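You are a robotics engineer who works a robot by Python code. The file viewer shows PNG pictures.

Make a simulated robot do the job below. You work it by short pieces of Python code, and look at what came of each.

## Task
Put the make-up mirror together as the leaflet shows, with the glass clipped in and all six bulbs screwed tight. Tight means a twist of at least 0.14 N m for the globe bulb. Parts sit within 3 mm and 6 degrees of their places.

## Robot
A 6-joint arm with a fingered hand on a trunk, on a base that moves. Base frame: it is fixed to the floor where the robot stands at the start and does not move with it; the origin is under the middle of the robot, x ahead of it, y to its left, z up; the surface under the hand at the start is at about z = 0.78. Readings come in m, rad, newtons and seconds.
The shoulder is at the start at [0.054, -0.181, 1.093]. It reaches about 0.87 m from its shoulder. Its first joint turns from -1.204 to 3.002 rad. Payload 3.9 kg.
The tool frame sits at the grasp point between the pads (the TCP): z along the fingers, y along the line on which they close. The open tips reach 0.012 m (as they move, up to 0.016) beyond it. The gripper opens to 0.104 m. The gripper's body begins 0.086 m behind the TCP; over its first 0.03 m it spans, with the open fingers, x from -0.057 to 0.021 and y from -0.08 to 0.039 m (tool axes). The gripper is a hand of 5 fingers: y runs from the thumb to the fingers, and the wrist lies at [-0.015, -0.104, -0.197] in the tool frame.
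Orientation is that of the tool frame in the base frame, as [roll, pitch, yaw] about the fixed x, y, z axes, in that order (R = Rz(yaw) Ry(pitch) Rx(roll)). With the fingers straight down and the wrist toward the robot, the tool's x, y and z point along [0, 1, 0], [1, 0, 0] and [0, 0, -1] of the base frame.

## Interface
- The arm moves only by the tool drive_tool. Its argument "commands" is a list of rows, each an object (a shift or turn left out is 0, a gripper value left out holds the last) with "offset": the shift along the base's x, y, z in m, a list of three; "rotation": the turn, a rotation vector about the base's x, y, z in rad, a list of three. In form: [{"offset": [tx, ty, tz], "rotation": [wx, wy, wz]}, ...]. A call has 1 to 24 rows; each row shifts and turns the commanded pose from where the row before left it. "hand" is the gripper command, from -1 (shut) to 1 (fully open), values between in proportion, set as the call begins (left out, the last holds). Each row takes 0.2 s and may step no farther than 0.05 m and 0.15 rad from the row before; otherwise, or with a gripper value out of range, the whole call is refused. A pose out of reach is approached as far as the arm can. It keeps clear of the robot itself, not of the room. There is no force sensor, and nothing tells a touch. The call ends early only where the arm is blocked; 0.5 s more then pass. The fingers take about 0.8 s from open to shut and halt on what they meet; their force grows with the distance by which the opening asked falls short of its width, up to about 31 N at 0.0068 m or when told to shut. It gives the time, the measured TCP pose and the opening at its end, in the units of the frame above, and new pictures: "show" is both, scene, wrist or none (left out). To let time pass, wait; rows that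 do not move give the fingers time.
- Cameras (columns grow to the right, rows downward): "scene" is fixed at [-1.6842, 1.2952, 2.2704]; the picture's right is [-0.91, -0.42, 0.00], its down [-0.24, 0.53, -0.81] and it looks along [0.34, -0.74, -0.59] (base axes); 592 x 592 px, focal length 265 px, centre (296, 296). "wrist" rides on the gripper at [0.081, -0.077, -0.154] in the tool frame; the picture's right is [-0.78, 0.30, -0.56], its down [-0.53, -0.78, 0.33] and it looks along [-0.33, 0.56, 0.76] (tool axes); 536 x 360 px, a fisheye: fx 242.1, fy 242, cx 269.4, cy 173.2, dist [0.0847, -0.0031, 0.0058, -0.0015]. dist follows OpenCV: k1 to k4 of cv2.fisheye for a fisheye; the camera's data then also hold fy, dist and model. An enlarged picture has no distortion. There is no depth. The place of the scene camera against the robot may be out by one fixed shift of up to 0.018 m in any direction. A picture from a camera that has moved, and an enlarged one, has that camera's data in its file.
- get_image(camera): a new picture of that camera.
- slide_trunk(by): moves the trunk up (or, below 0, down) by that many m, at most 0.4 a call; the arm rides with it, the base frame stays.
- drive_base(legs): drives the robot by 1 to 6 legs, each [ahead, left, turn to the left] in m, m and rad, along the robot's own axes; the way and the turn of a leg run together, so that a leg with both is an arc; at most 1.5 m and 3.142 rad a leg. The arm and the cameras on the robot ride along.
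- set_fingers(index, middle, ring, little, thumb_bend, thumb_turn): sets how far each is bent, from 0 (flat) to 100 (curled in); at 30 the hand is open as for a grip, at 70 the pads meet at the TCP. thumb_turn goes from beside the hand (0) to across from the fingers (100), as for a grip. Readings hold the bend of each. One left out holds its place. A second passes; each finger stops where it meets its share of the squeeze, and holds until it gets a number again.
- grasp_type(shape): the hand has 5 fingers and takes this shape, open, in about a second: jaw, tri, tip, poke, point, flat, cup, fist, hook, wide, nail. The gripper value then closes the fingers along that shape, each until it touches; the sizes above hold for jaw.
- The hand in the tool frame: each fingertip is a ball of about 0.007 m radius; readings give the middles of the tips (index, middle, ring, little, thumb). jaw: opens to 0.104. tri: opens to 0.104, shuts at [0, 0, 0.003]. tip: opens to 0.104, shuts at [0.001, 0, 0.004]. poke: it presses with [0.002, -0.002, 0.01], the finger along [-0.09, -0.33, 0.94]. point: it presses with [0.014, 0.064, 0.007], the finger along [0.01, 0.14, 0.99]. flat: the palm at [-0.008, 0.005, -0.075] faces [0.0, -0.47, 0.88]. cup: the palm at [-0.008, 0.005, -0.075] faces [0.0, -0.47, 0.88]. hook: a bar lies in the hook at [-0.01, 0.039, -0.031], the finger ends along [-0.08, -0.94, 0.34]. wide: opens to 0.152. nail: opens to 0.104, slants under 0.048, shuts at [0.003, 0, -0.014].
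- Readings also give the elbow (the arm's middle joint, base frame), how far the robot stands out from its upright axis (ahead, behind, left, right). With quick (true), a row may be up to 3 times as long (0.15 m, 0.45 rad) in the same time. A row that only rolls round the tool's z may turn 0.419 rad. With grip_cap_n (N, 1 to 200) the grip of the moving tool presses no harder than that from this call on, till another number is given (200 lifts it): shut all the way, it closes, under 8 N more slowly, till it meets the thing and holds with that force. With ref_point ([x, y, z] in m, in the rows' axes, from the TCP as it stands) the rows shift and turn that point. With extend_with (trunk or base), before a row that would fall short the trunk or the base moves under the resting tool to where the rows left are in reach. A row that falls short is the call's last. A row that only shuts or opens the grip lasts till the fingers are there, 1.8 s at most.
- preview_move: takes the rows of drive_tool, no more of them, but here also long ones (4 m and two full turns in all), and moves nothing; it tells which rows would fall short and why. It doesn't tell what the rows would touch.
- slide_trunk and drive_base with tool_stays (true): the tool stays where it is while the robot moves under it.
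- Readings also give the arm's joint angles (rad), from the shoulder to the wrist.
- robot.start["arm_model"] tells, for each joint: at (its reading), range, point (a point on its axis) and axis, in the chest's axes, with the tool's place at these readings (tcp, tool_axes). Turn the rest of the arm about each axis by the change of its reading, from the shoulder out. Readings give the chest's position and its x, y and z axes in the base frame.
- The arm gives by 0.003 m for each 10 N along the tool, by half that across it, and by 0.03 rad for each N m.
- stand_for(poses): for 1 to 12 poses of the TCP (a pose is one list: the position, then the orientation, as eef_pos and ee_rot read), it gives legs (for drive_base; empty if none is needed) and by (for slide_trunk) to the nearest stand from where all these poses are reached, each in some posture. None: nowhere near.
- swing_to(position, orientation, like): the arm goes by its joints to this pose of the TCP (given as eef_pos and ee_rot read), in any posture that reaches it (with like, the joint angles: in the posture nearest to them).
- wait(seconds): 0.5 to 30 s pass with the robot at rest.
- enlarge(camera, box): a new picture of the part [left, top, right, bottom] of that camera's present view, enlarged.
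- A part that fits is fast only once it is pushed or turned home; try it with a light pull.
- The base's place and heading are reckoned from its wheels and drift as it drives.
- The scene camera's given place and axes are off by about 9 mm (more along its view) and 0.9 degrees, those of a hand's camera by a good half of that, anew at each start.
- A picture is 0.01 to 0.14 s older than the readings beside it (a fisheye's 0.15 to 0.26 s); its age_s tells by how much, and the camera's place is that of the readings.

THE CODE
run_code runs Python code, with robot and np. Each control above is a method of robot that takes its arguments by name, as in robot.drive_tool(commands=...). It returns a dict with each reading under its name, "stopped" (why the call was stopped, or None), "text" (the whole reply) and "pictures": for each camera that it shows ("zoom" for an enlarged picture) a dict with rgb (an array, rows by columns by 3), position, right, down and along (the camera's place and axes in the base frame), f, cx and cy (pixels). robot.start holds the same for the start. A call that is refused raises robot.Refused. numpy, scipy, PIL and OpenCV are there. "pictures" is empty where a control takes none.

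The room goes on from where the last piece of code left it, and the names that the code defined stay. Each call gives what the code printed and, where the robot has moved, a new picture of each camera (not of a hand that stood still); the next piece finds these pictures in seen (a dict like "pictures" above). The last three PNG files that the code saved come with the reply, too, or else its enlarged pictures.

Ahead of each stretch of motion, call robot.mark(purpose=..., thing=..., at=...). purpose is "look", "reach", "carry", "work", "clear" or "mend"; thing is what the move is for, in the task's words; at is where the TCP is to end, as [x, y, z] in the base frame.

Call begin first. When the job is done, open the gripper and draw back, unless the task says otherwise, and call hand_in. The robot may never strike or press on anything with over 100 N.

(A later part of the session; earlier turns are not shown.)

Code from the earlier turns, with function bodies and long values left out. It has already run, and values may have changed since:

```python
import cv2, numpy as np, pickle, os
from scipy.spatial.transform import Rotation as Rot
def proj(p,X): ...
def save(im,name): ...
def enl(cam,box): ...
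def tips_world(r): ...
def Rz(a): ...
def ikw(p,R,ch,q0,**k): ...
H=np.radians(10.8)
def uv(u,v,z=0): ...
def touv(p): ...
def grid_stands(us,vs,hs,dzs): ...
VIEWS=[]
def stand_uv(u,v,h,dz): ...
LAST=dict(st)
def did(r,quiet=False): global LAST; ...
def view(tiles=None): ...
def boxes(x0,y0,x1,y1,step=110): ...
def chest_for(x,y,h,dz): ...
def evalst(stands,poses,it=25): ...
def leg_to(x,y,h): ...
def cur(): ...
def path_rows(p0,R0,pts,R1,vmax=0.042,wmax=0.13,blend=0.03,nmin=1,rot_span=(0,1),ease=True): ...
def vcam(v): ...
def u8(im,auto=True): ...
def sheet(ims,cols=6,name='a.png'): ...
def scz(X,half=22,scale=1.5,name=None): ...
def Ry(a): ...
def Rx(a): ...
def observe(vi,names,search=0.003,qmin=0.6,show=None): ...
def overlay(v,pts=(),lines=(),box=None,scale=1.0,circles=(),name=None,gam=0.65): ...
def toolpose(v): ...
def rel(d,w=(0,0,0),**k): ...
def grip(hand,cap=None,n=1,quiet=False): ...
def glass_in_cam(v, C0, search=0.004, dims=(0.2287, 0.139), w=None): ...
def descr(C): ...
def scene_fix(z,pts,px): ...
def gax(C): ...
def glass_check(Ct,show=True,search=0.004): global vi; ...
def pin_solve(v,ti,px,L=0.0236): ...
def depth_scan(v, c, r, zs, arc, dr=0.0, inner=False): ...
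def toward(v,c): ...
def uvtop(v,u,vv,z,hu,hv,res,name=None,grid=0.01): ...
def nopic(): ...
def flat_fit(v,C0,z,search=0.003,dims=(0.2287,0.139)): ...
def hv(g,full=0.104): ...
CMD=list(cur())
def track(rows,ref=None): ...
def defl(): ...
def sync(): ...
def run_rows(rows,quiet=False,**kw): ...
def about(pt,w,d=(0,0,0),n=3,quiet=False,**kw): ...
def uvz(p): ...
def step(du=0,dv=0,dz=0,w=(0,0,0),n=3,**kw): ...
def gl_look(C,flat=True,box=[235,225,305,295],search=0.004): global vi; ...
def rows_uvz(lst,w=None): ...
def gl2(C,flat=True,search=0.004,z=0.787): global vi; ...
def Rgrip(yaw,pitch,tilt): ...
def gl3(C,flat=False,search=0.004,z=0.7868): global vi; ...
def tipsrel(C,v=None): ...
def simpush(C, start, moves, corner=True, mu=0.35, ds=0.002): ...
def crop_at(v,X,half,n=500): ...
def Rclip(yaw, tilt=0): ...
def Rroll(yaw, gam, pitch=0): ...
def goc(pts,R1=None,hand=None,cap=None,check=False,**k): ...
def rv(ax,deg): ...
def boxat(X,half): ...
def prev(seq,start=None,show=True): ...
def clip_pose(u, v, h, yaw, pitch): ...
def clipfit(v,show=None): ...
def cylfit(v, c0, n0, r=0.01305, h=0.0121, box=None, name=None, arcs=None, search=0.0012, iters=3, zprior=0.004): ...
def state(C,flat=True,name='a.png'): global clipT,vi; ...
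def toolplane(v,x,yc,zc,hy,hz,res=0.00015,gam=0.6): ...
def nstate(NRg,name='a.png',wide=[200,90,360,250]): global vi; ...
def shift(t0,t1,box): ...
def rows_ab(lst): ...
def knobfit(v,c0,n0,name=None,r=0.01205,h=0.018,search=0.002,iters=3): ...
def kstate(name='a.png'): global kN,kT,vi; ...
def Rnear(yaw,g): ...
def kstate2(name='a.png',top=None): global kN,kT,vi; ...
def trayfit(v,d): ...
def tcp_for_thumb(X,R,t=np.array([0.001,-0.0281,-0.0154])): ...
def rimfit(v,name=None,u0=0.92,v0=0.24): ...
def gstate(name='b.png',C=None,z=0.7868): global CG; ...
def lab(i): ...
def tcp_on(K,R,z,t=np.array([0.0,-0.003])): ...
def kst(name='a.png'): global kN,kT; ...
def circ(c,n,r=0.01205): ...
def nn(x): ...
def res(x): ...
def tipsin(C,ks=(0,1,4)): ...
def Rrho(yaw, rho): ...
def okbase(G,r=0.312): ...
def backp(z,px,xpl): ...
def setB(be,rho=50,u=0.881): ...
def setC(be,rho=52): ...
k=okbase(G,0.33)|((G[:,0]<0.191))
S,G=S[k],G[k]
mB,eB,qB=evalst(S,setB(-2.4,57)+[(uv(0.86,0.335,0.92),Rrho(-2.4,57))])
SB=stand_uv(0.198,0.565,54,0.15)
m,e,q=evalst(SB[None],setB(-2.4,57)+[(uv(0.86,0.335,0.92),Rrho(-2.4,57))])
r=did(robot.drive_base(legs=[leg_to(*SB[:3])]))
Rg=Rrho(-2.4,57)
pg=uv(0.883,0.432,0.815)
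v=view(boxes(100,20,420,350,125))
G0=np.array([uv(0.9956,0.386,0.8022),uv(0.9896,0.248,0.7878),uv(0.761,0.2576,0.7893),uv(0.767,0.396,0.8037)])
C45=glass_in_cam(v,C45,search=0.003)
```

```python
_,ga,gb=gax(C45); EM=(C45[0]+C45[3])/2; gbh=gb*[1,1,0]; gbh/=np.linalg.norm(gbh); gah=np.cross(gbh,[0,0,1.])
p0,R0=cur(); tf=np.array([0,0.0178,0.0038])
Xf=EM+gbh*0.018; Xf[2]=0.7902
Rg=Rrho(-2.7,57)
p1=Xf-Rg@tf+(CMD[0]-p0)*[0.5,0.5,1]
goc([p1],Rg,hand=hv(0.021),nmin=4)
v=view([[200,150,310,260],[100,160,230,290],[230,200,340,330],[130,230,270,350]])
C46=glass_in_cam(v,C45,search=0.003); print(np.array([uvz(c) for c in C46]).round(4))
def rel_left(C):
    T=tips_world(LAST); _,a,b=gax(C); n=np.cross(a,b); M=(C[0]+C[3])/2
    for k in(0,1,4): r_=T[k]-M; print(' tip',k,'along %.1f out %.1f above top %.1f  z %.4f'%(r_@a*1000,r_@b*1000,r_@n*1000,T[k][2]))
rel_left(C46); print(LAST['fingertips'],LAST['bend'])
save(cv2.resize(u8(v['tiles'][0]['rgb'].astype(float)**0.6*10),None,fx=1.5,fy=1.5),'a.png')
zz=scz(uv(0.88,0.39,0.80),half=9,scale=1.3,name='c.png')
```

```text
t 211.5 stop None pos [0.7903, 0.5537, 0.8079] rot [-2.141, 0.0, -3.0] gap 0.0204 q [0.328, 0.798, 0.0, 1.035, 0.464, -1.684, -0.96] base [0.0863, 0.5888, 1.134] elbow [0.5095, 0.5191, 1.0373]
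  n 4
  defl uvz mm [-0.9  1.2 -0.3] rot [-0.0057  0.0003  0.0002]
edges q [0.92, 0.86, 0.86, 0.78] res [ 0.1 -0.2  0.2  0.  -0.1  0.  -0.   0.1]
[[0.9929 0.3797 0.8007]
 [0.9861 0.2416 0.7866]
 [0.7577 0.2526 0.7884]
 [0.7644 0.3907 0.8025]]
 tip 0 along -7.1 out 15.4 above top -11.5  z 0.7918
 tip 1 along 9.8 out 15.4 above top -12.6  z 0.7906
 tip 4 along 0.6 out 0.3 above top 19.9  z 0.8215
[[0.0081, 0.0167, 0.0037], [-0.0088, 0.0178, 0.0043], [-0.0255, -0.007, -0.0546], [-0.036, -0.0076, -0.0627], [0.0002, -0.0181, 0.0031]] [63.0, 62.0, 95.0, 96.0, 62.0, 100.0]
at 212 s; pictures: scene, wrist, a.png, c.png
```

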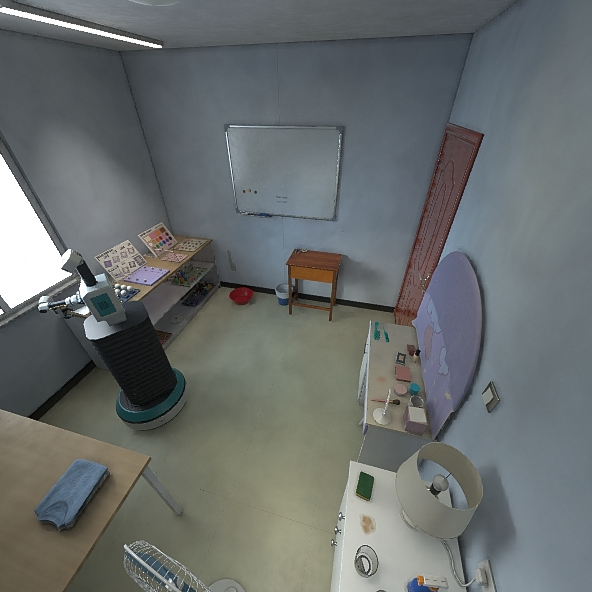

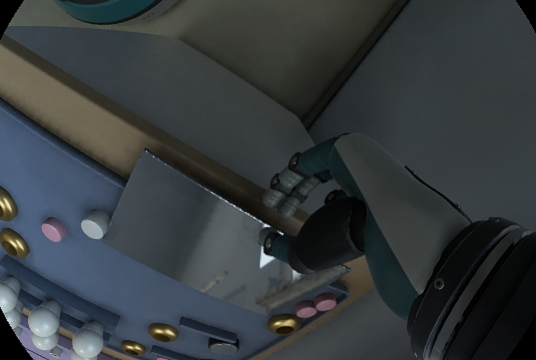

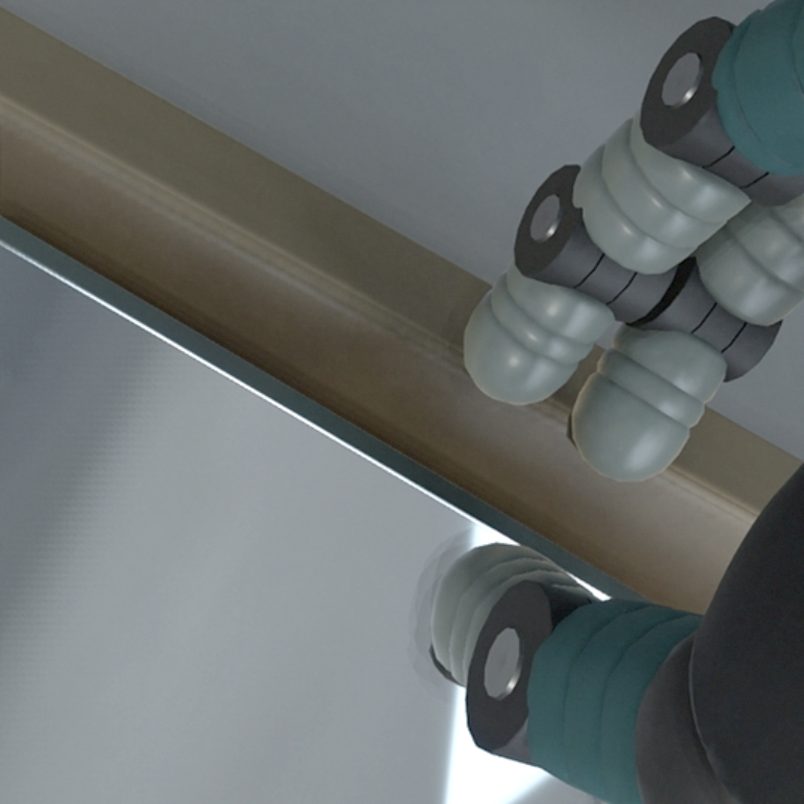

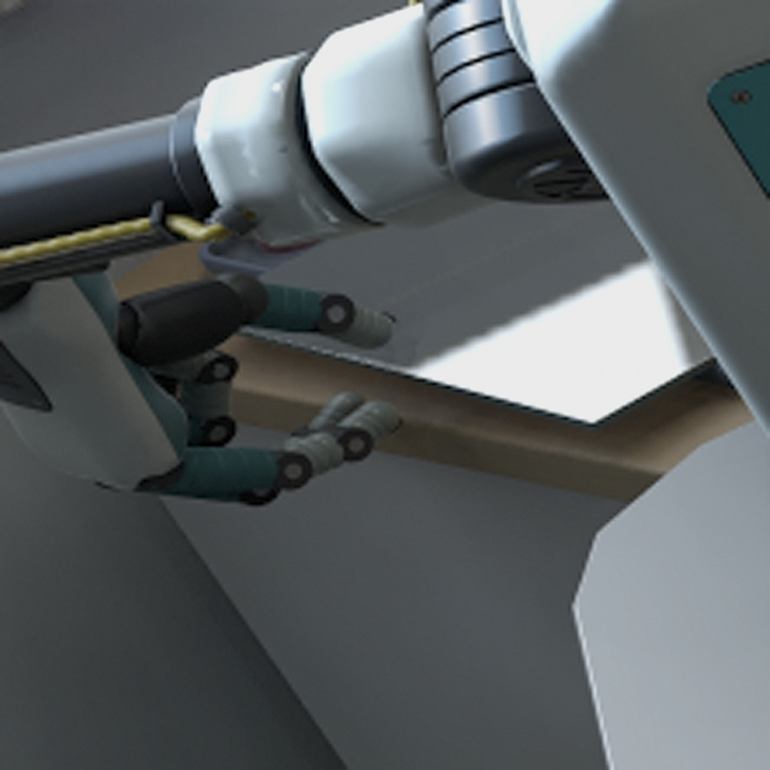

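```python
p1=CMD[0]-gbh*0.004+[0,0,-0.002]; p2=CMD[0]-gbh*0.027+[0,0,-0.0022]-gah*0.0008
goc([p1,p2],vmax=0.008,blend=0.003)
v=view([[200,150,310,260],[100,160,230,290],[230,200,340,330],[130,230,270,350],[120,100,220,200]])
C47=glass_in_cam(v,C46,search=0.004); print(np.array([uvz(c) for c in C47]).round(4)); descr(C47)
rel_left(C47); print(LAST['fingertips'],LAST['bend'])
save(cv2.resize(u8(v['tiles'][0]['rgb'].astype(float)**0.6*10),None,fx=1.5,fy=1.5),'a.png')
```

```text
t 212.8 stop None pos [0.7935, 0.5338, 0.8093] rot [-2.154, 0.003, -2.995] gap 0.0213 q [0.246, 0.859, 0.0, 1.079, 0.557, -1.653, -0.949] base [0.0862, 0.5889, 1.135] elbow [0.5141, 0.495, 1.0437]
  n 5
  defl uvz mm [0.6 7.9 3.3] rot [ 0.0071 -0.0033  0.0052]
edges q [0.88, 0.94, 0.86, 0.74] res [ 0.  -0.1  0.   0.1 -0.1  0.1  0.1 -0.1]
[[0.9942 0.378  0.8015]
 [0.9875 0.24   0.7868]
 [0.7591 0.2509 0.7885]
 [0.7658 0.389  0.8031]]
c [0.8022 0.4732 0.795 ] yaw 8.06 pitch -0.41 roll 6.06
 tip 0 along -8.2 out -2.7 above top -8.8  z 0.7933
 tip 1 along 9.3 out -2.4 above top -9.5  z 0.7926
 tip 4 along -0.2 out -18.5 above top 23.0  z 0.8232
[[0.0081, 0.0167, 0.0037], [-0.0094, 0.0175, 0.0039], [-0.0255, -0.007, -0.0546], [-0.036, -0.0076, -0.0627], [-0.0001, -0.0188, 0.0032]] [62.0, 62.0, 95.0, 96.0, 62.0, 100.0]
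at 213 s; pictures: scene, wrist, a.png
```

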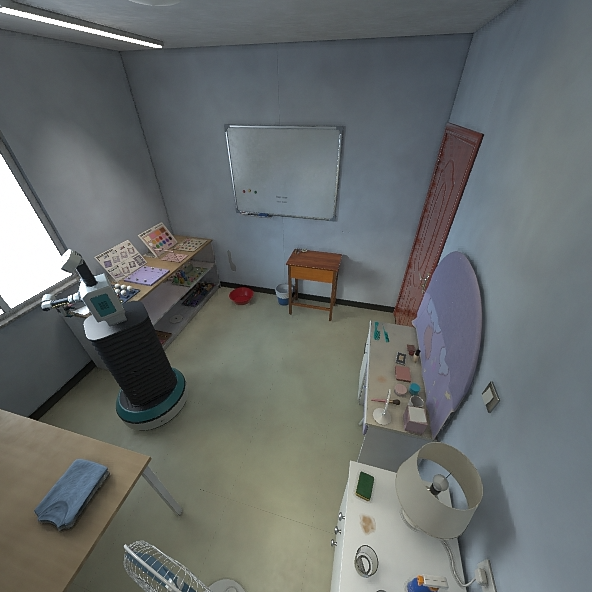

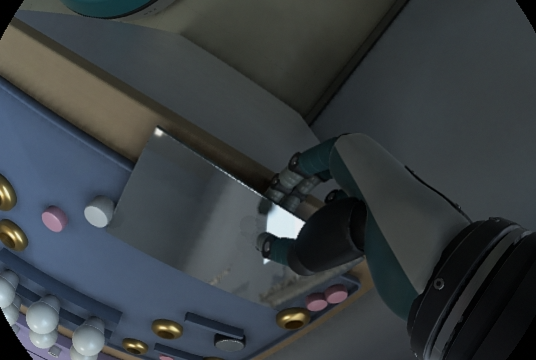

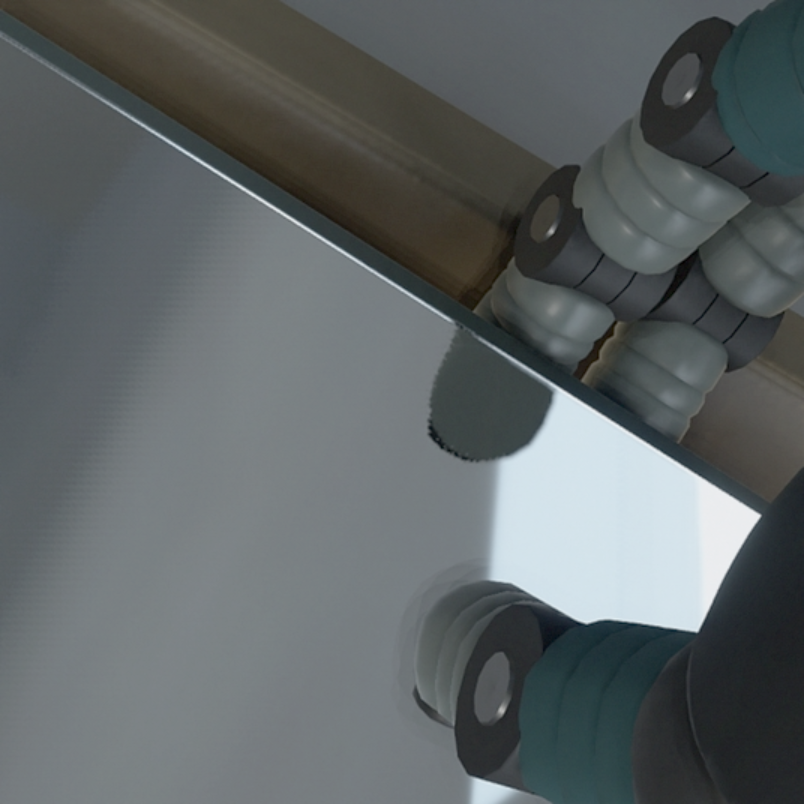

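```python
T=tips_world(LAST); Xf=(T[0]+T[1])/2; tf=np.array([-0.0005,0.0171,0.0038])
Rg=Rrho(-2.7,47)
X1=Xf+gbh*0.0015; X1[2]=0.7905
X2=Xf-gbh*0.0085; X2[2]=0.7895
q1,q2=X1-Rg@tf,X2-Rg@tf
robot.mark(purpose='mend',thing='glass (fingers under its left edge)',at=[float(x) for x in q2])
if prev([(q1,Rg),(q2,Rg)]):
    rows=path_rows(*CMD,[q1],Rg,nmin=3)+path_rows(q1,Rg,[q2],Rg,nmin=3)
    run_rows(rows); defl()
    v=view([[200,150,310,260],[100,160,230,290],[230,200,340,330],[130,230,270,350],[120,100,220,200]])
    C48=glass_in_cam(v,C47,search=0.004); print(np.array([uvz(c) for c in C48]).round(4)); descr(C48)
    rel_left(C48); print(LAST['fingertips'],LAST['bend'])
    save(cv2.resize(u8(v['tiles'][0]['rgb'].astype(float)**0.6*10),None,fx=1.5,fy=1.5),'a.png')
```

```text
every row is in reach
t 214.3 stop None pos [0.7957, 0.5262, 0.8073] rot [-2.324, 0.006, -2.995] gap 0.0205 q [0.075, 1.009, 0.0, 1.189, 0.885, -1.515, -0.895] base [0.0862, 0.5889, 1.134] elbow [0.5245, 0.4452, 1.074]
  defl uvz mm [1.1 3.3 2.7] rot [ 0.0024 -0.0061  0.0052]
edges q [0.84, 0.86, 0.88, 0.7] res [ 0.   0.2 -0.  -0.5  1.2 -1.  -1.   0.7]
[[0.9933 0.3778 0.8022]
 [0.9864 0.2398 0.7878]
 [0.758  0.251  0.7896]
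 [0.7649 0.3891 0.804 ]]
c [0.8012 0.4729 0.7959] yaw 7.98 pitch -0.45 roll 5.93
 tip 0 along -6.1 out -8.0 above top -9.8  z 0.7925
 tip 1 along 10.9 out -8.4 above top -9.2  z 0.7929
 tip 4 along 1.9 out -29.0 above top 18.9  z 0.8188
[[0.0081, 0.0167, 0.0037], [-0.0089, 0.0161, 0.0039], [-0.0255, -0.007, -0.0546], [-0.036, -0.0076, -0.0627], [-0.0001, -0.0188, 0.0032]] [62.0, 63.0, 95.0, 96.0, 62.0, 100.0]
at 214 s; pictures: scene, wrist, a.png
```

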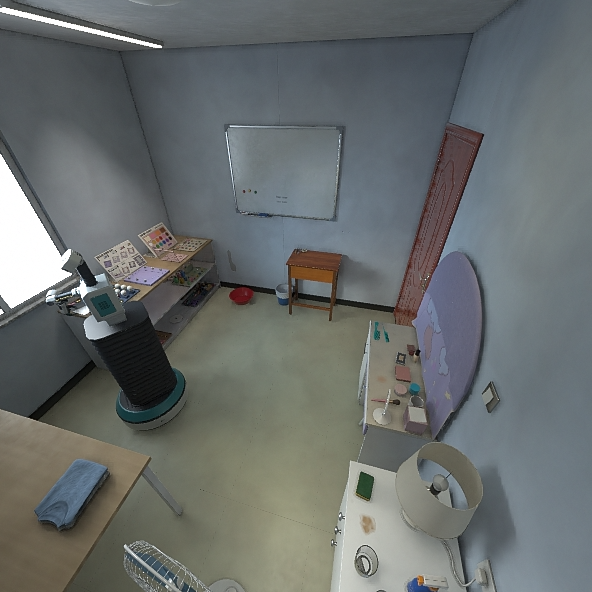

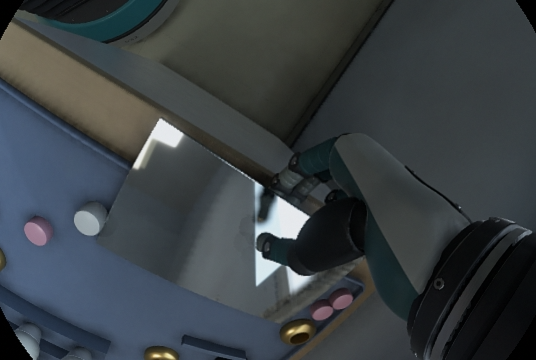

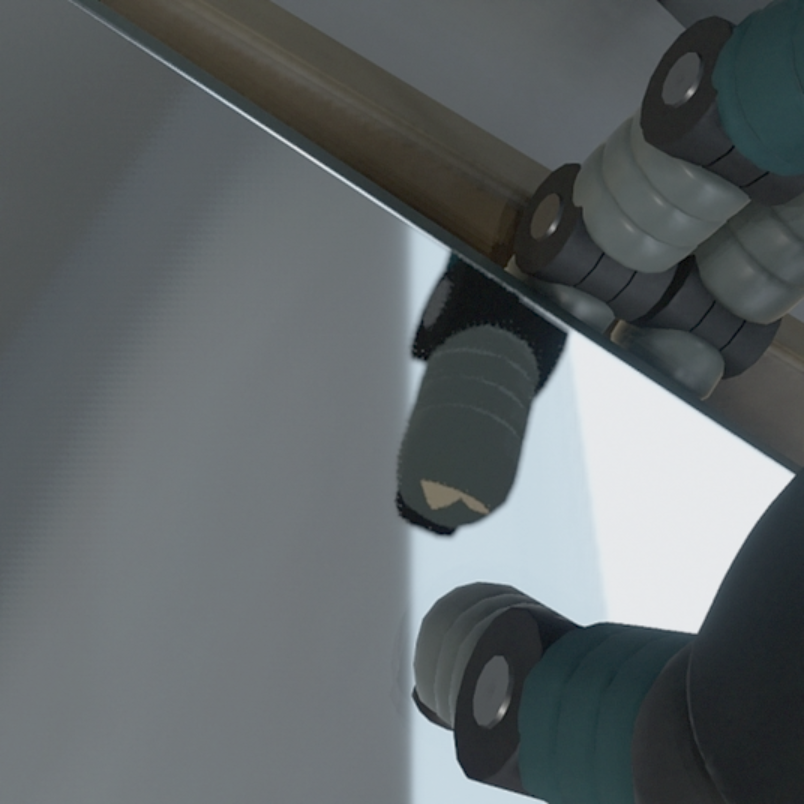

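```python
robot.mark(purpose='carry',thing='glass',at=[float(x) for x in uv(0.881,0.335,0.885)])
run_rows([dict(offset=[float(x) for x in gbh*0.001+[0,0,0.003]],rotation=[0,0,0])]+[dict(offset=[0,0,0],rotation=[0,0,0])]*3,hand=-1.0,grip_cap_n=25); defl()
v=view([[200,150,310,260],[100,160,230,290],[230,200,340,330],[130,230,270,350],[120,100,220,200]])
G=C48.copy(); G[[0,3],2]+=0.004
C49=glass_in_cam(v,G,search=0.005); print(np.array([uvz(c) for c in C49]).round(4)); descr(C49)
rel_left(C49); print(LAST['fingertips'],LAST['bend'])
save(cv2.resize(u8(v['tiles'][0]['rgb'].astype(float)**0.6*10),None,fx=1.5,fy=1.5),'a.png')
```

```text
t 216.3 stop None pos [0.7946, 0.5233, 0.8084] rot [-2.316, 0.003, -2.996] gap 0.0099 q [0.073, 1.012, 0.0, 1.197, 0.881, -1.527, -0.888] base [0.0862, 0.5888, 1.134] elbow [0.5271, 0.445, 1.0765]
  defl uvz mm [-0.6 -0.4  0.8] rot [-0.0054 -0.0028  0.0042]
edges q [0.9, 0.84, 0.76, 0.68] res [ 0.1 -0.1  0.2 -0.2  0.3 -0.3 -0.3  0.3]
[[0.9931 0.3778 0.8034]
 [0.9873 0.2399 0.7868]
 [0.7588 0.2496 0.7871]
 [0.7647 0.3875 0.8037]]
c [0.8017 0.4723 0.7952] yaw 8.38 pitch -0.08 roll 6.84
 tip 0 along -8.3 out -10.3 above top -7.2  z 0.7952
 tip 1 along 10.6 out -10.7 above top -7.2  z 0.7950
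 tip 4 along -0.5 out -17.4 above top 7.8  z 0.8091
[[0.0088, 0.0152, 0.003], [-0.0101, 0.0151, 0.0034], [-0.0246, -0.0067, -0.0635], [-0.0361, -0.0065, -0.0682], [0.0009, -0.001, 0.0]] [65.0, 65.0, 100.0, 100.0, 75.0, 100.0]
at 216 s; pictures: scene, wrist, a.png
```

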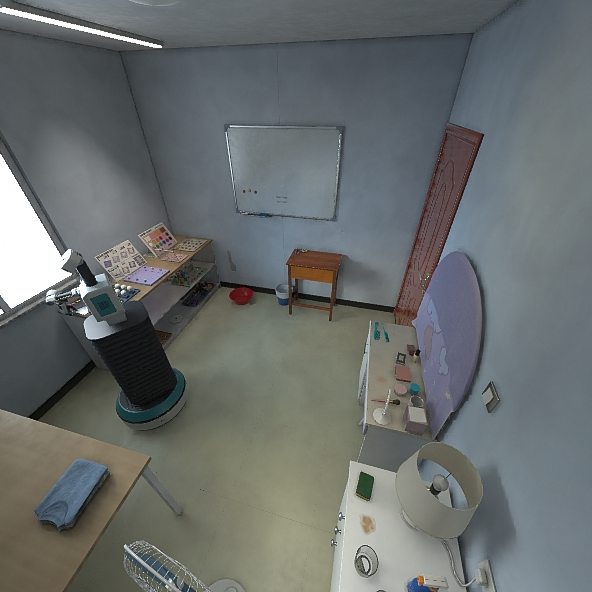

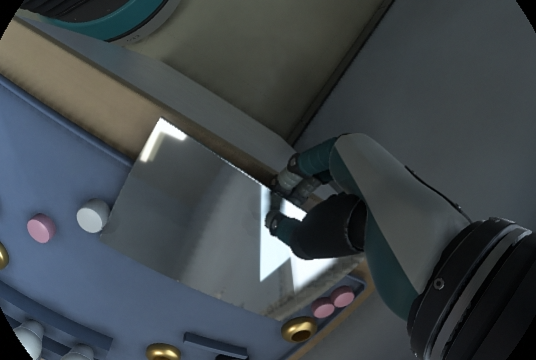

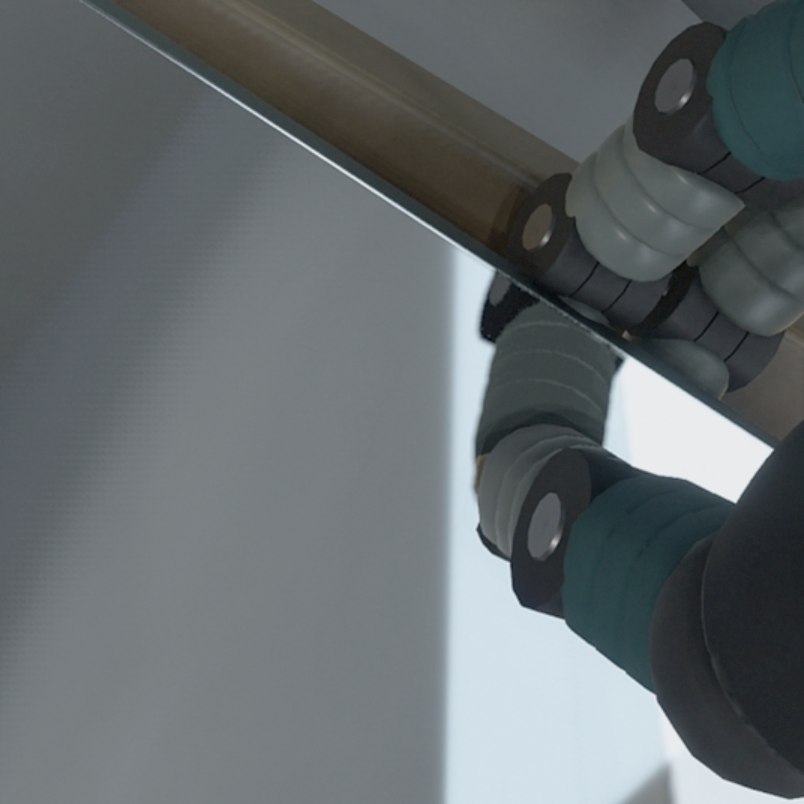

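```python
def gpose(G,search=0.005,tiles=None,name='a.png'):
    v=view(tiles or [[200,150,310,260],[100,160,230,290],[230,200,340,330],[130,230,270,350],[120,80,230,190]])
    C=glass_in_cam(v,G,search=search); C=glass_in_cam(v,C,search=0.002); print(np.array([uvz(c) for c in C]).round(4)); descr(C)
    rel_left(C); print(np.array(LAST['fingertips'])[[0,1,4]].tolist(),LAST['bend'],LAST['finger_gap'])
    im=cv2.resize(u8(v['cam']['rgb'].astype(float)**0.65*7),None,fx=2,fy=2,interpolation=cv2.INTER_CUBIC); c=vcam(v)
    for i in range(4):
        L=C[i]+np.linspace(0,1,20)[:,None]*(C[(i+1)%4]-C[i]); cv2.polylines(im,[np.round(proj(c,L)*2*16).astype(np.int32)],False,(255,0,0),1,cv2.LINE_AA,4)
    save(im,name); return C
_,ga,gb=gax(C49); piv=(C49[1]+C49[2])/2-[0,0,0.004]
T=tips_world(LAST); pin=((T[0]+T[1])/2+T[4])/2
def arcpt(X,deg): return piv+rv(ga,deg)@(X-piv)
pts=[CMD[0]+arcpt(pin,d)-pin for d in (7,14,21,28)]
goc(pts,vmax=0.015,blend=0.01,check=True)
C50=gpose(np.array([arcpt(c,28) for c in C49]))
```

```text
6 every row is in reach
fingertips at the last pose, as now bent (base frame): [[0.788, 0.508, 0.851], [0.806, 0.51, 0.851], [0.816, 0.546, 0.912], [0.827, 0.551, 0.915], [0.797, 0.501, 0.864]]
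t 218.0 stop None pos [0.7979, 0.5022, 0.8646] rot [-2.319, 0.0, -3.003] gap 0.0072 q [-0.215, 1.325, 0.0, 1.363, 1.246, -1.407, -0.757] base [0.0862, 0.5888, 1.134] elbow [0.5491, 0.4032, 1.1613]
  n 6
  defl uvz mm [-0.4  1.8  1. ] rot [-0.0023  0.0001 -0.0028]
edges q [0.18, 0.66, 0.78, 0.82] res [-0.1  0.1 -0.1  0.1  0.2 -0.1]
edges q [0.26, 0.58, 0.94, 0.78] res [-0.4  0.8 -0.5 -0.5  0.7 -0.4 -0.5 -0. ]
[[0.9933 0.3483 0.8669]
 [0.9868 0.2348 0.787 ]
 [0.7585 0.248  0.7866]
 [0.765  0.3616 0.8666]]
c [0.8045 0.457  0.8268] yaw 7.48 pitch 0.10 roll 35.09
 tip 0 along -7.2 out -11.3 above top -7.4  z 0.8542
 tip 1 along 8.9 out -10.6 above top -7.1  z 0.8549
 tip 4 along -0.4 out -11.5 above top 5.3  z 0.8644
[[0.0065, 0.0119, 0.0025], [-0.0096, 0.0116, 0.0018], [-0.0002, -0.0007, 0.001]] [67.0, 67.0, 100.0, 100.0, 71.0, 100.0] 0.0072
at 218 s; pictures: scene, wrist, a.png
```

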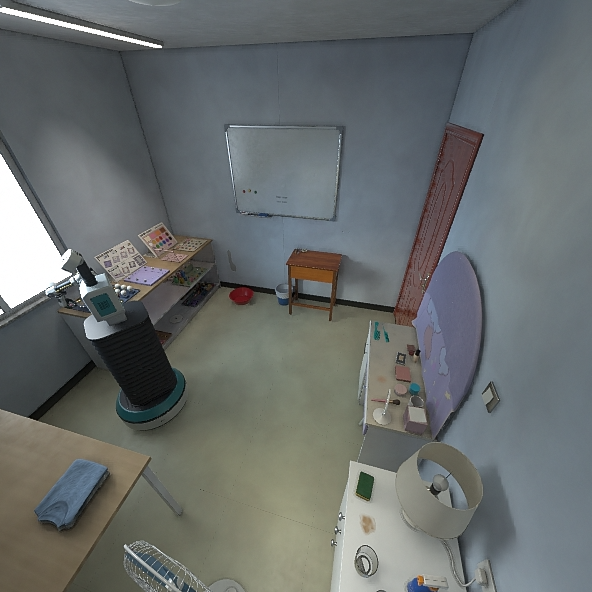

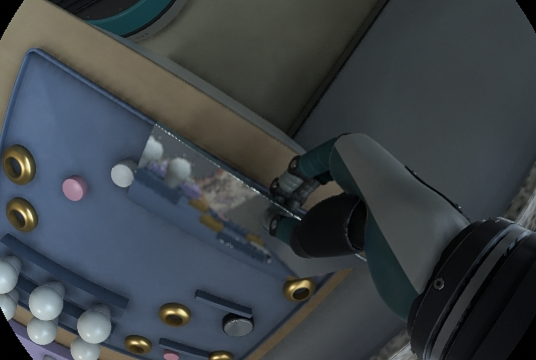

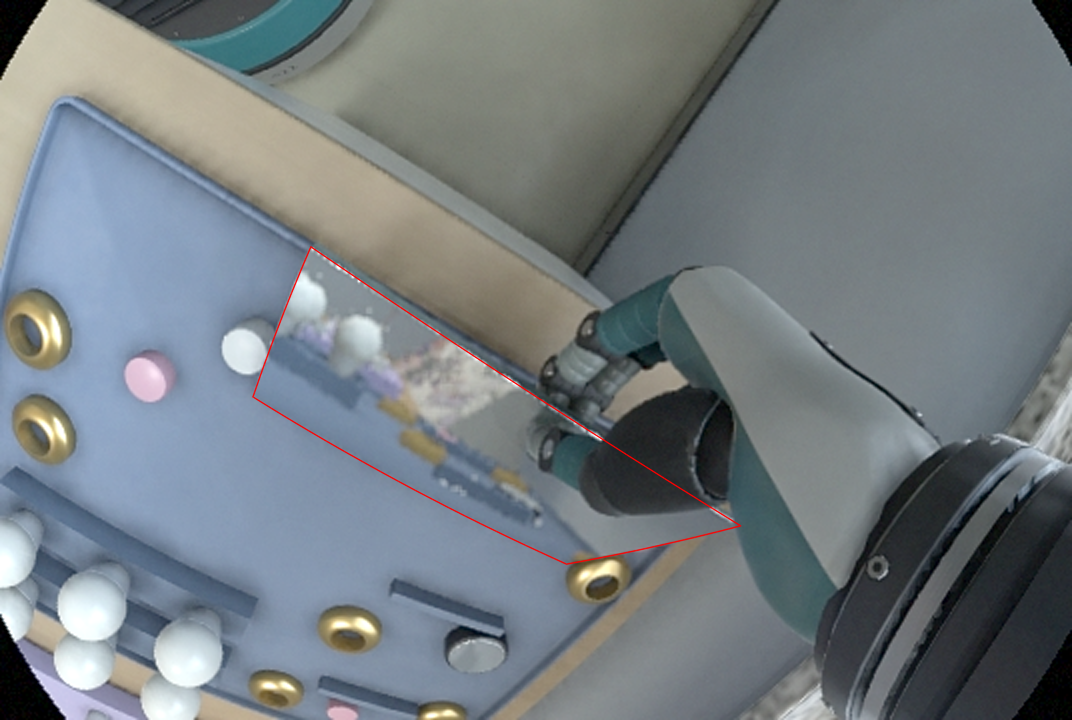

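```python
bx,by,bh=LAST['robot x, y, heading']; qn=np.array(LAST['joint angles']); print(LAST['trunk travel left (down, up)'],LAST['chest position'],uvz(CMD[0]))
def follow(path,stand,q0,n=8,verbose=False):
    ch=chest_for(*stand); q=np.array(q0,float); out=[]
    for (pa,Ra),(pb,Rb) in zip(path[:-1],path[1:]):
        w=Rot.from_matrix(Rb@Ra.T).as_rotvec()
        for t in np.linspace(0,1,n+1)[1:]:
            q2,e=ikw(pa+(pb-pa)*t,Rot.from_rotvec(w*t).as_matrix()@Ra,ch,q)
            if e>1e-3 or np.abs(q2-q).max()>0.45: return False,out+[q]
            q=q2
        out.append(q)
    return True,out
st=(bx,by,bh,0.25)
p0=CMD[0]+[0,0,0.10]
for rho in(47,55):
  for u_ in(0.80,0.84,0.88,0.91):
    row=[]
    for v_ in(0.30,0.345,0.40,0.45):
        zmax=0
        for z_ in np.arange(0.965,1.08,0.01):
            ok,o=follow([(p0,CMD[1]),(uv(u_,v_,0.965),Rrho(-2.7,rho)),(uv(u_,v_,z_),Rrho(-2.7,rho))],st,qn,n=5)
            if not ok: break
            zmax=z_
        row.append(round(zmax,3))
    print(rho,u_,row)
```

```text
[-0.353, 0.104] [0.0795, 0.5691, 1.2476] [0.8782 0.342  0.8636]
47 0.8 [0, 0, 0, np.float64(1.015)]
47 0.84 [0, 0, np.float64(0.995), np.float64(1.075)]
47 0.88 [np.float64(0.975), np.float64(1.015), np.float64(1.075), np.float64(1.075)]
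47 0.91 [np.float64(1.055), np.float64(1.075), np.float64(1.075), np.float64(1.075)]
55 0.8 [0, 0, np.float64(0.995), np.float64(1.075)]
55 0.84 [0, np.float64(0.985), np.float64(1.075), np.float64(1.005)]
55 0.88 [np.float64(1.015), np.float64(1.075), np.float64(1.065), np.float64(1.025)]
55 0.91 [np.float64(1.075), np.float64(1.075), np.float64(1.075), np.float64(1.065)]
at 218 s; pictures: none, as the robot has not moved
```

```python
R1=Rrho(-2.7,52)
pts=[uv(0.878,0.335,0.885),uv(0.878,0.338,0.915)]
if prev([(pts[0],Rrho(-2.7,50)),(pts[1],R1),(uv(0.885,0.345,0.93),R1)]):
    p_,R_=toolpose(VIEWS[-1]); T=tips_world(LAST); pin=((T[0]+T[1])/2+T[4])/2; d=pts[1]-CMD[0]
    goc(pts,R1,vmax=0.014,blend=0.02)
    _,ga,gb=gax(C50)
    G=pin+d+(C50-pin)@rv(ga,21).T
    C51=gpose(G,search=0.012)
    zz=scz(uv(0.88,0.31,0.85),half=14,scale=1.3,name='c.png')
```

```text
would fall short: row 2 (row 2: the arm can't take that pose from this posture; short by 0.014 m and 0.017 rad; another posture of the arm reaches the last pose; with extend_with the robot looks for a place from which the rows are in reach)
at 218 s; pictures: scene, wrist
```

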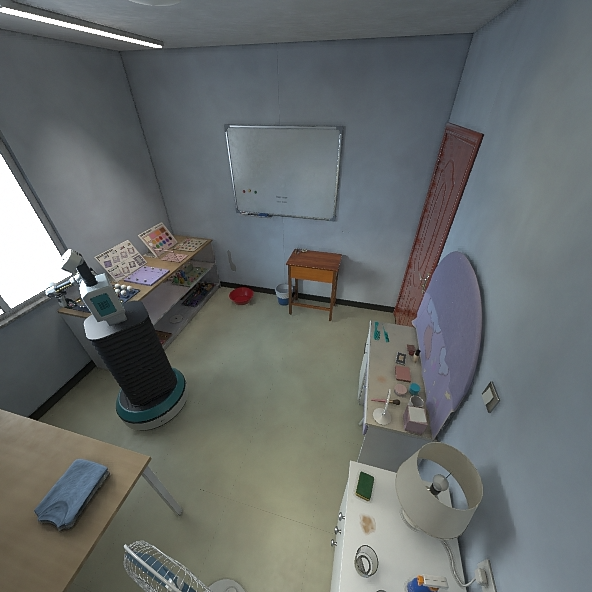

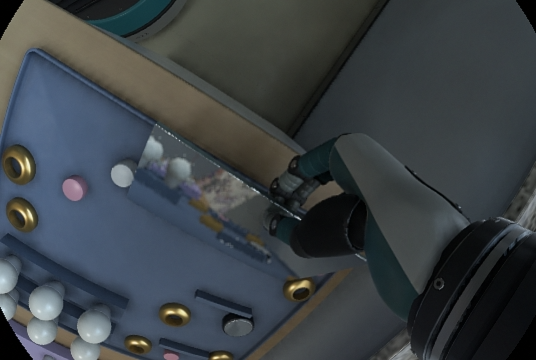

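```python
R1=Rrho(-2.7,52); p1=uv(0.878,0.336,0.882)
if prev([(p1,R1)]):
    T=tips_world(LAST); pin=((T[0]+T[1])/2+T[4])/2; pb=cur()[0]
    goc([p1],R1,vmax=0.014)
    did(robot.slide_trunk(by=0.04)); sync()
    _,ga,gb=gax(C50)
    G=pin+cur()[0]-pb+(C50-pin)@rv(ga,20).T
    C51=gpose(G,search=0.012)
    zz=scz(uv(0.88,0.31,0.85),half=14,scale=1.3,name='c.png')
```

```text
every row is in reach
t 219.6 stop None pos [0.7987, 0.4942, 0.8831] rot [-2.233, -0.002, -3.001] gap 0.0073 q [-0.185, 1.321, 0.0, 1.384, 1.18, -1.506, -0.735] base [0.0863, 0.5888, 1.134] elbow [0.5507, 0.4031, 1.1656]
  n 2
  defl uvz mm [-0.8 -0.2  1.1] rot [-0.0009  0.002  -0.0008]
t 220.7 stop None pos [0.7977, 0.4952, 0.9225] rot [-2.235, -0.004, -3.005] gap 0.0077 q [-0.136, 1.269, 0.0, 1.363, 1.119, -1.553, -0.757] base [0.0862, 0.5888, 1.134] elbow [0.5455, 0.4039, 1.1874]
edges q [0.28, 0.22, 0.76, 0.32] res [ 0. -0.  0. -0. -0.  0.]
edges q [0.3, 0.34, 0.82, 0.34] res [-0.9  1.8  1.4 -3.7  1.  -0.8 -3.7  2.3]
[[0.987  0.3288 0.9171]
 [0.9747 0.2527 0.8014]
 [0.7475 0.2779 0.8091]
 [0.7598 0.3539 0.9247]]
c [0.795  0.4605 0.8631] yaw 4.49 pitch -1.93 roll 56.33
 tip 0 along -3.1 out -7.3 above top -6.0  z 0.9116
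 tip 1 along 11.4 out -6.7 above top -6.2  z 0.9115
 tip 4 along 3.6 out -2.1 above top 6.5  z 0.9227
[[0.0065, 0.0119, 0.0025], [-0.008, 0.0117, 0.0028], [-0.0001, -0.0017, 0.0019]] [68.0, 68.0, 100.0, 100.0, 71.0, 100.0] 0.0077
at 221 s; pictures: scene, wrist, a.png, c.png
```

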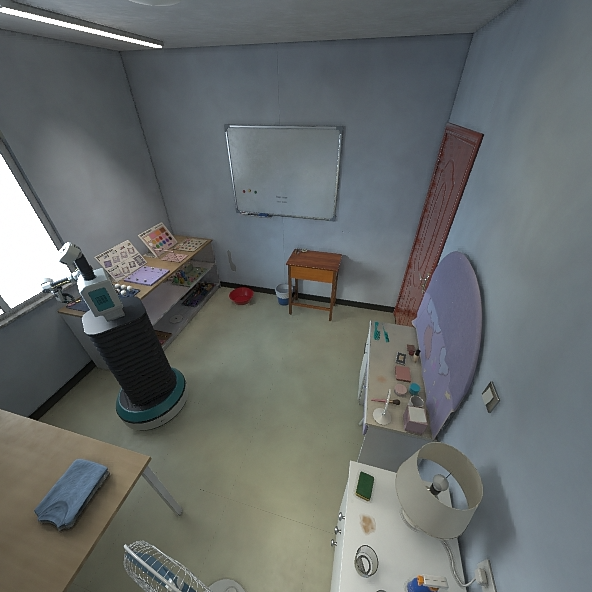

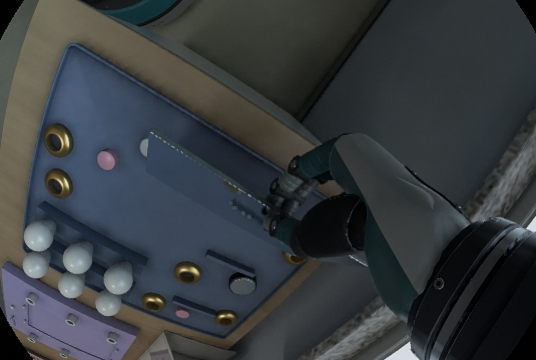

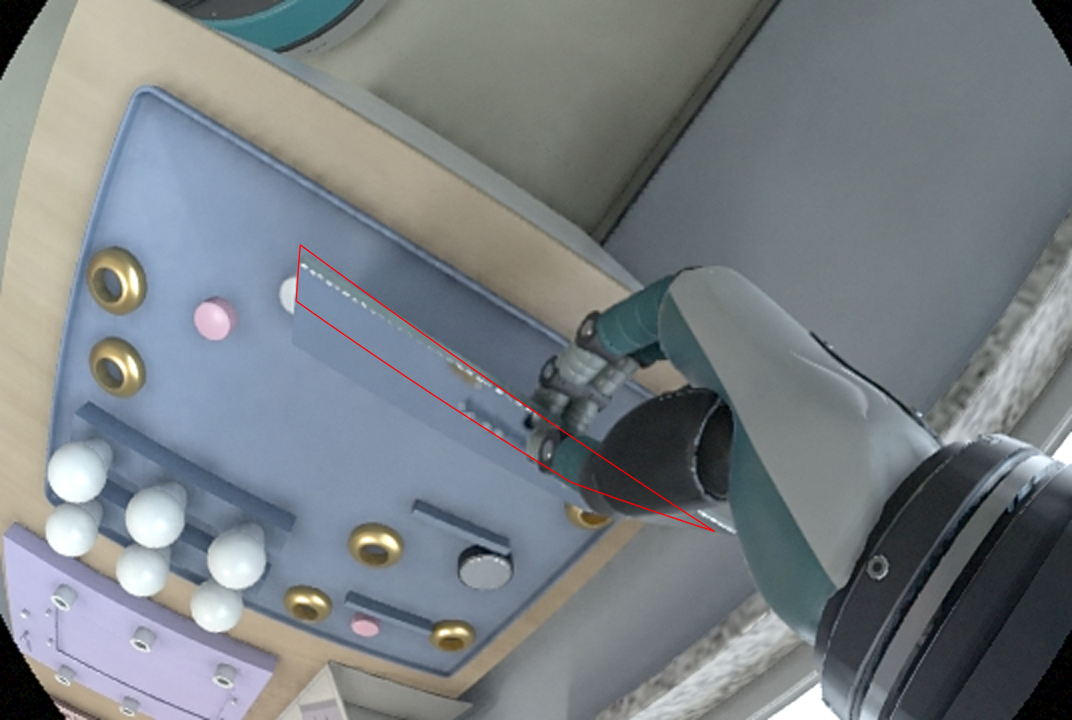

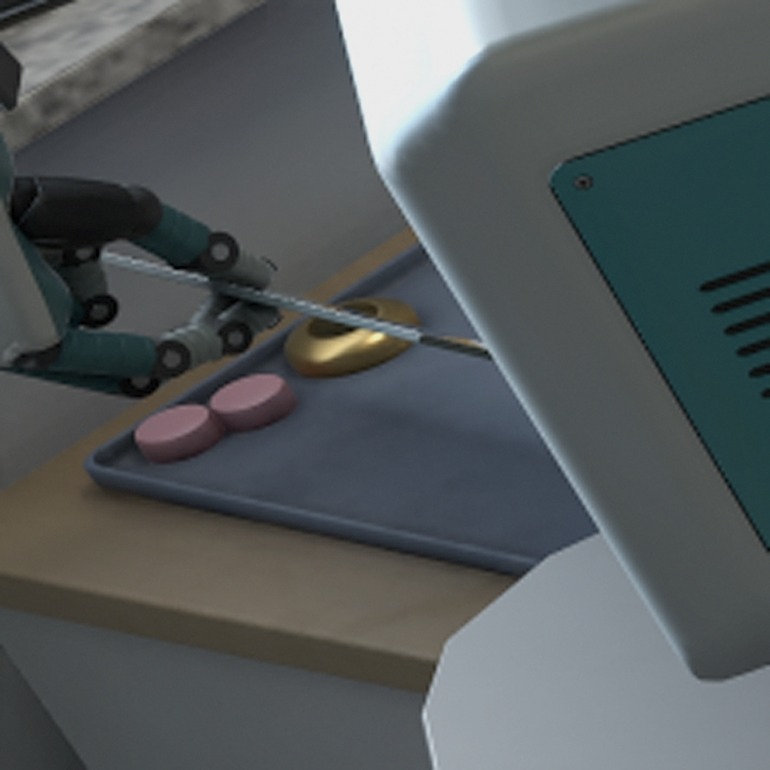

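```python
T=tips_world(LAST); pin2=((T[0]+T[1])/2+T[4])/2
G=pin2+(C50-pin)@rv(ga,8).T
C51=gpose(G,search=0.008)
p_,R_=toolpose(VIEWS[-1]); CT=(C51-p_)@R_; print((CT*1000).round(1)); print(LAST['trunk travel left (down, up)'])
def setC(rho=52):
    g=uv(0.731,-0.232,0.835)
    return [(uv(0.731,-0.255,0.905),Rrho(0,rho)),(g,Rrho(0,45)),(g+[0,0,-0.015],Rrho(0,15)),(uv(0.731,-0.2,0.85),Rrho(0,10))]
bx,by,bh=LAST['robot x, y, heading']; p0,R0=cur(); rel0=Rz(-bh)@(p0-[bx,by,0]); qn=np.array(LAST['joint angles'])
for G_ in ([0.1,-0.1,55],[0.1,-0.13,57],[0.07,-0.1,57],[0.05,-0.08,57],[0.1,-0.05,52],[0.13,-0.05,50],[0.13,-0.12,55],[0.07,-0.05,54]):
    s=stand_uv(*G_,0.25); pa=np.r_[s[:2],0]+Rz(s[2])@rel0+[0,0,0.06]; Ra=Rz(s[2]-bh)@R0
    ok,o=follow([(pa,Ra)]+setC(),s,qn)
    print(G_,uvz(pa).round(3),ok,[q[[0,1,4,5]].round(2).tolist() for q in o])
```

```text
edges q [0.16, 0.14, 0.8, 0.56] res [ 0. -0. -0.  0.]
edges q [0.22, 0.14, 0.84, 0.54] res [ 0. -0.  0. -0.]
[[0.9878 0.3363 0.9218]
 [0.9899 0.2363 0.8253]
 [0.7615 0.2425 0.814 ]
 [0.7595 0.3425 0.9105]]
c [0.805  0.4482 0.8679] yaw 9.23 pitch 2.82 roll 43.98
 tip 0 along -3.9 out -0.7 above top -5.3  z 0.9116
 tip 1 along 10.6 out -1.8 above top -5.4  z 0.9115
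 tip 4 along 3.1 out 0.9 above top 8.0  z 0.9227
[[0.0065, 0.0119, 0.0025], [-0.008, 0.0117, 0.0028], [-0.0001, -0.0017, 0.0019]] [68.0, 68.0, 100.0, 100.0, 71.0, 100.0] 0.0077
[[-110.7    3.2   -5.8]
 [-118.2   18.1  132.2]
 [ 110.1   24.5  143.9]
 [ 117.6    9.6    5.9]]
[-0.393, 0.064]
[0.1, -0.1, 55] [ 0.785 -0.315  0.982] True [[-0.05, 0.94, 0.78, -1.64], [0.05, 0.79, 0.71, -1.48], [-0.27, 1.07, 1.55, -0.96], [-0.33, 1.17, 1.7, -0.89]]
[0.1, -0.13, 57] [ 0.792 -0.321  0.982] True [[-0.03, 0.92, 0.76, -1.67], [0.06, 0.78, 0.69, -1.49], [-0.29, 1.07, 1.53, -0.93], [-0.34, 1.16, 1.67, -0.86]]
[0.07, -0.1, 57] [ 0.762 -0.291  0.982] True [[0.03, 0.95, 0.77, -1.61], [0.14, 0.81, 0.71, -1.44], [-0.14, 1.04, 1.56, -1.04], [-0.21, 1.13, 1.71, -0.98]]
[0.05, -0.08, 57] [ 0.742 -0.271  0.982] True [[0.09, 0.95, 0.75, -1.58], [0.23, 0.81, 0.7, -1.39], [0.04, 1.01, 1.52, -1.13], [-0.07, 1.09, 1.68, -1.08]]
[0.1, -0.05, 52] [ 0.772 -0.301  0.982] True [[-0.08, 0.98, 0.81, -1.59], [0.03, 0.82, 0.74, -1.44], [-0.22, 1.07, 1.59, -1.01], [-0.3, 1.17, 1.75, -0.95]]
[0.13, -0.05, 50] [ 0.793 -0.324  0.982] True [[-0.14, 0.98, 0.81, -1.62], [-0.05, 0.81, 0.72, -1.47], [-0.34, 1.1, 1.58, -0.94], [-0.41, 1.21, 1.75, -0.85]]
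[0.13, -0.12, 55] [ 0.815 -0.335  0.982] True [[-0.11, 0.93, 0.78, -1.68], [-0.03, 0.77, 0.69, -1.52], [-0.4, 1.11, 1.52, -0.86], [-0.46, 1.22, 1.67, -0.76]]
[0.07, -0.05, 54] [ 0.751 -0.277  0.982] True [[0.0, 0.97, 0.79, -1.57], [0.13, 0.83, 0.73, -1.41], [-0.05, 1.03, 1.56, -1.11], [-0.15, 1.12, 1.72, -1.05]]
at 221 s; pictures: a.png
```

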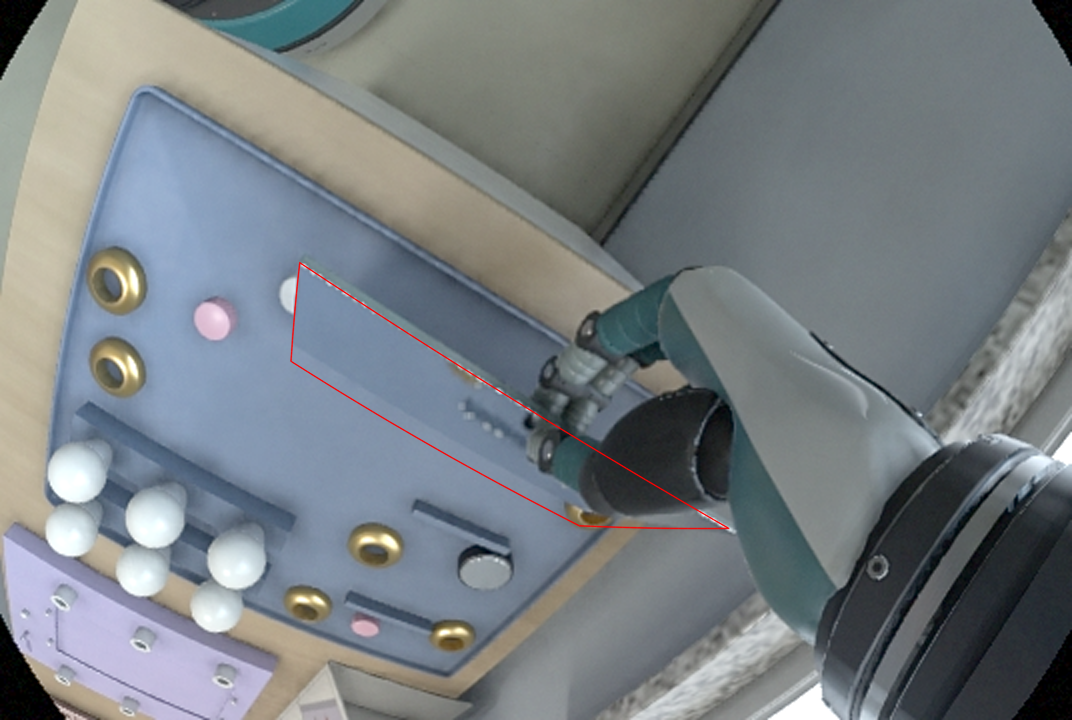

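```python
G=pin2+(C50-pin)@rv(ga,12.5).T
v=VIEWS[-1]
C51=glass_in_cam(v,G,search=0.004); descr(C51); rel_left(C51)
p_,R_=toolpose(v); CT=(C51-p_)@R_; print((CT*1000).round(1))
t=enl('wrist',[235,165,315,245]); t2=enl('wrist',[130,115,230,215])
sheet([u8(t['rgb'].astype(float)**0.6*10),u8(t2['rgb'].astype(float)**0.6*10)],cols=2,name='b.png')
zz=scz(pin2,half=6,scale=1.3,name='c.png')
```

```text
edges q [0.16, 0.98, 0.82, 0.5] res [ 0. -0.  0. -0. -0.  0.]
c [0.8034 0.4563 0.8732] yaw 8.03 pitch 0.04 roll 48.97
 tip 0 along -6.7 out -11.1 above top -8.5  z 0.9116
 tip 1 along 7.8 out -11.5 above top -8.2  z 0.9115
 tip 4 along -0.1 out -8.0 above top 4.8  z 0.9227
[[-113.8    1.1   -9.5]
 [-114.5   27.9  126.9]
 [ 114.1   28.4  128. ]
 [ 114.9    1.7   -8.4]]
at 221 s; pictures: b.png, c.png
```

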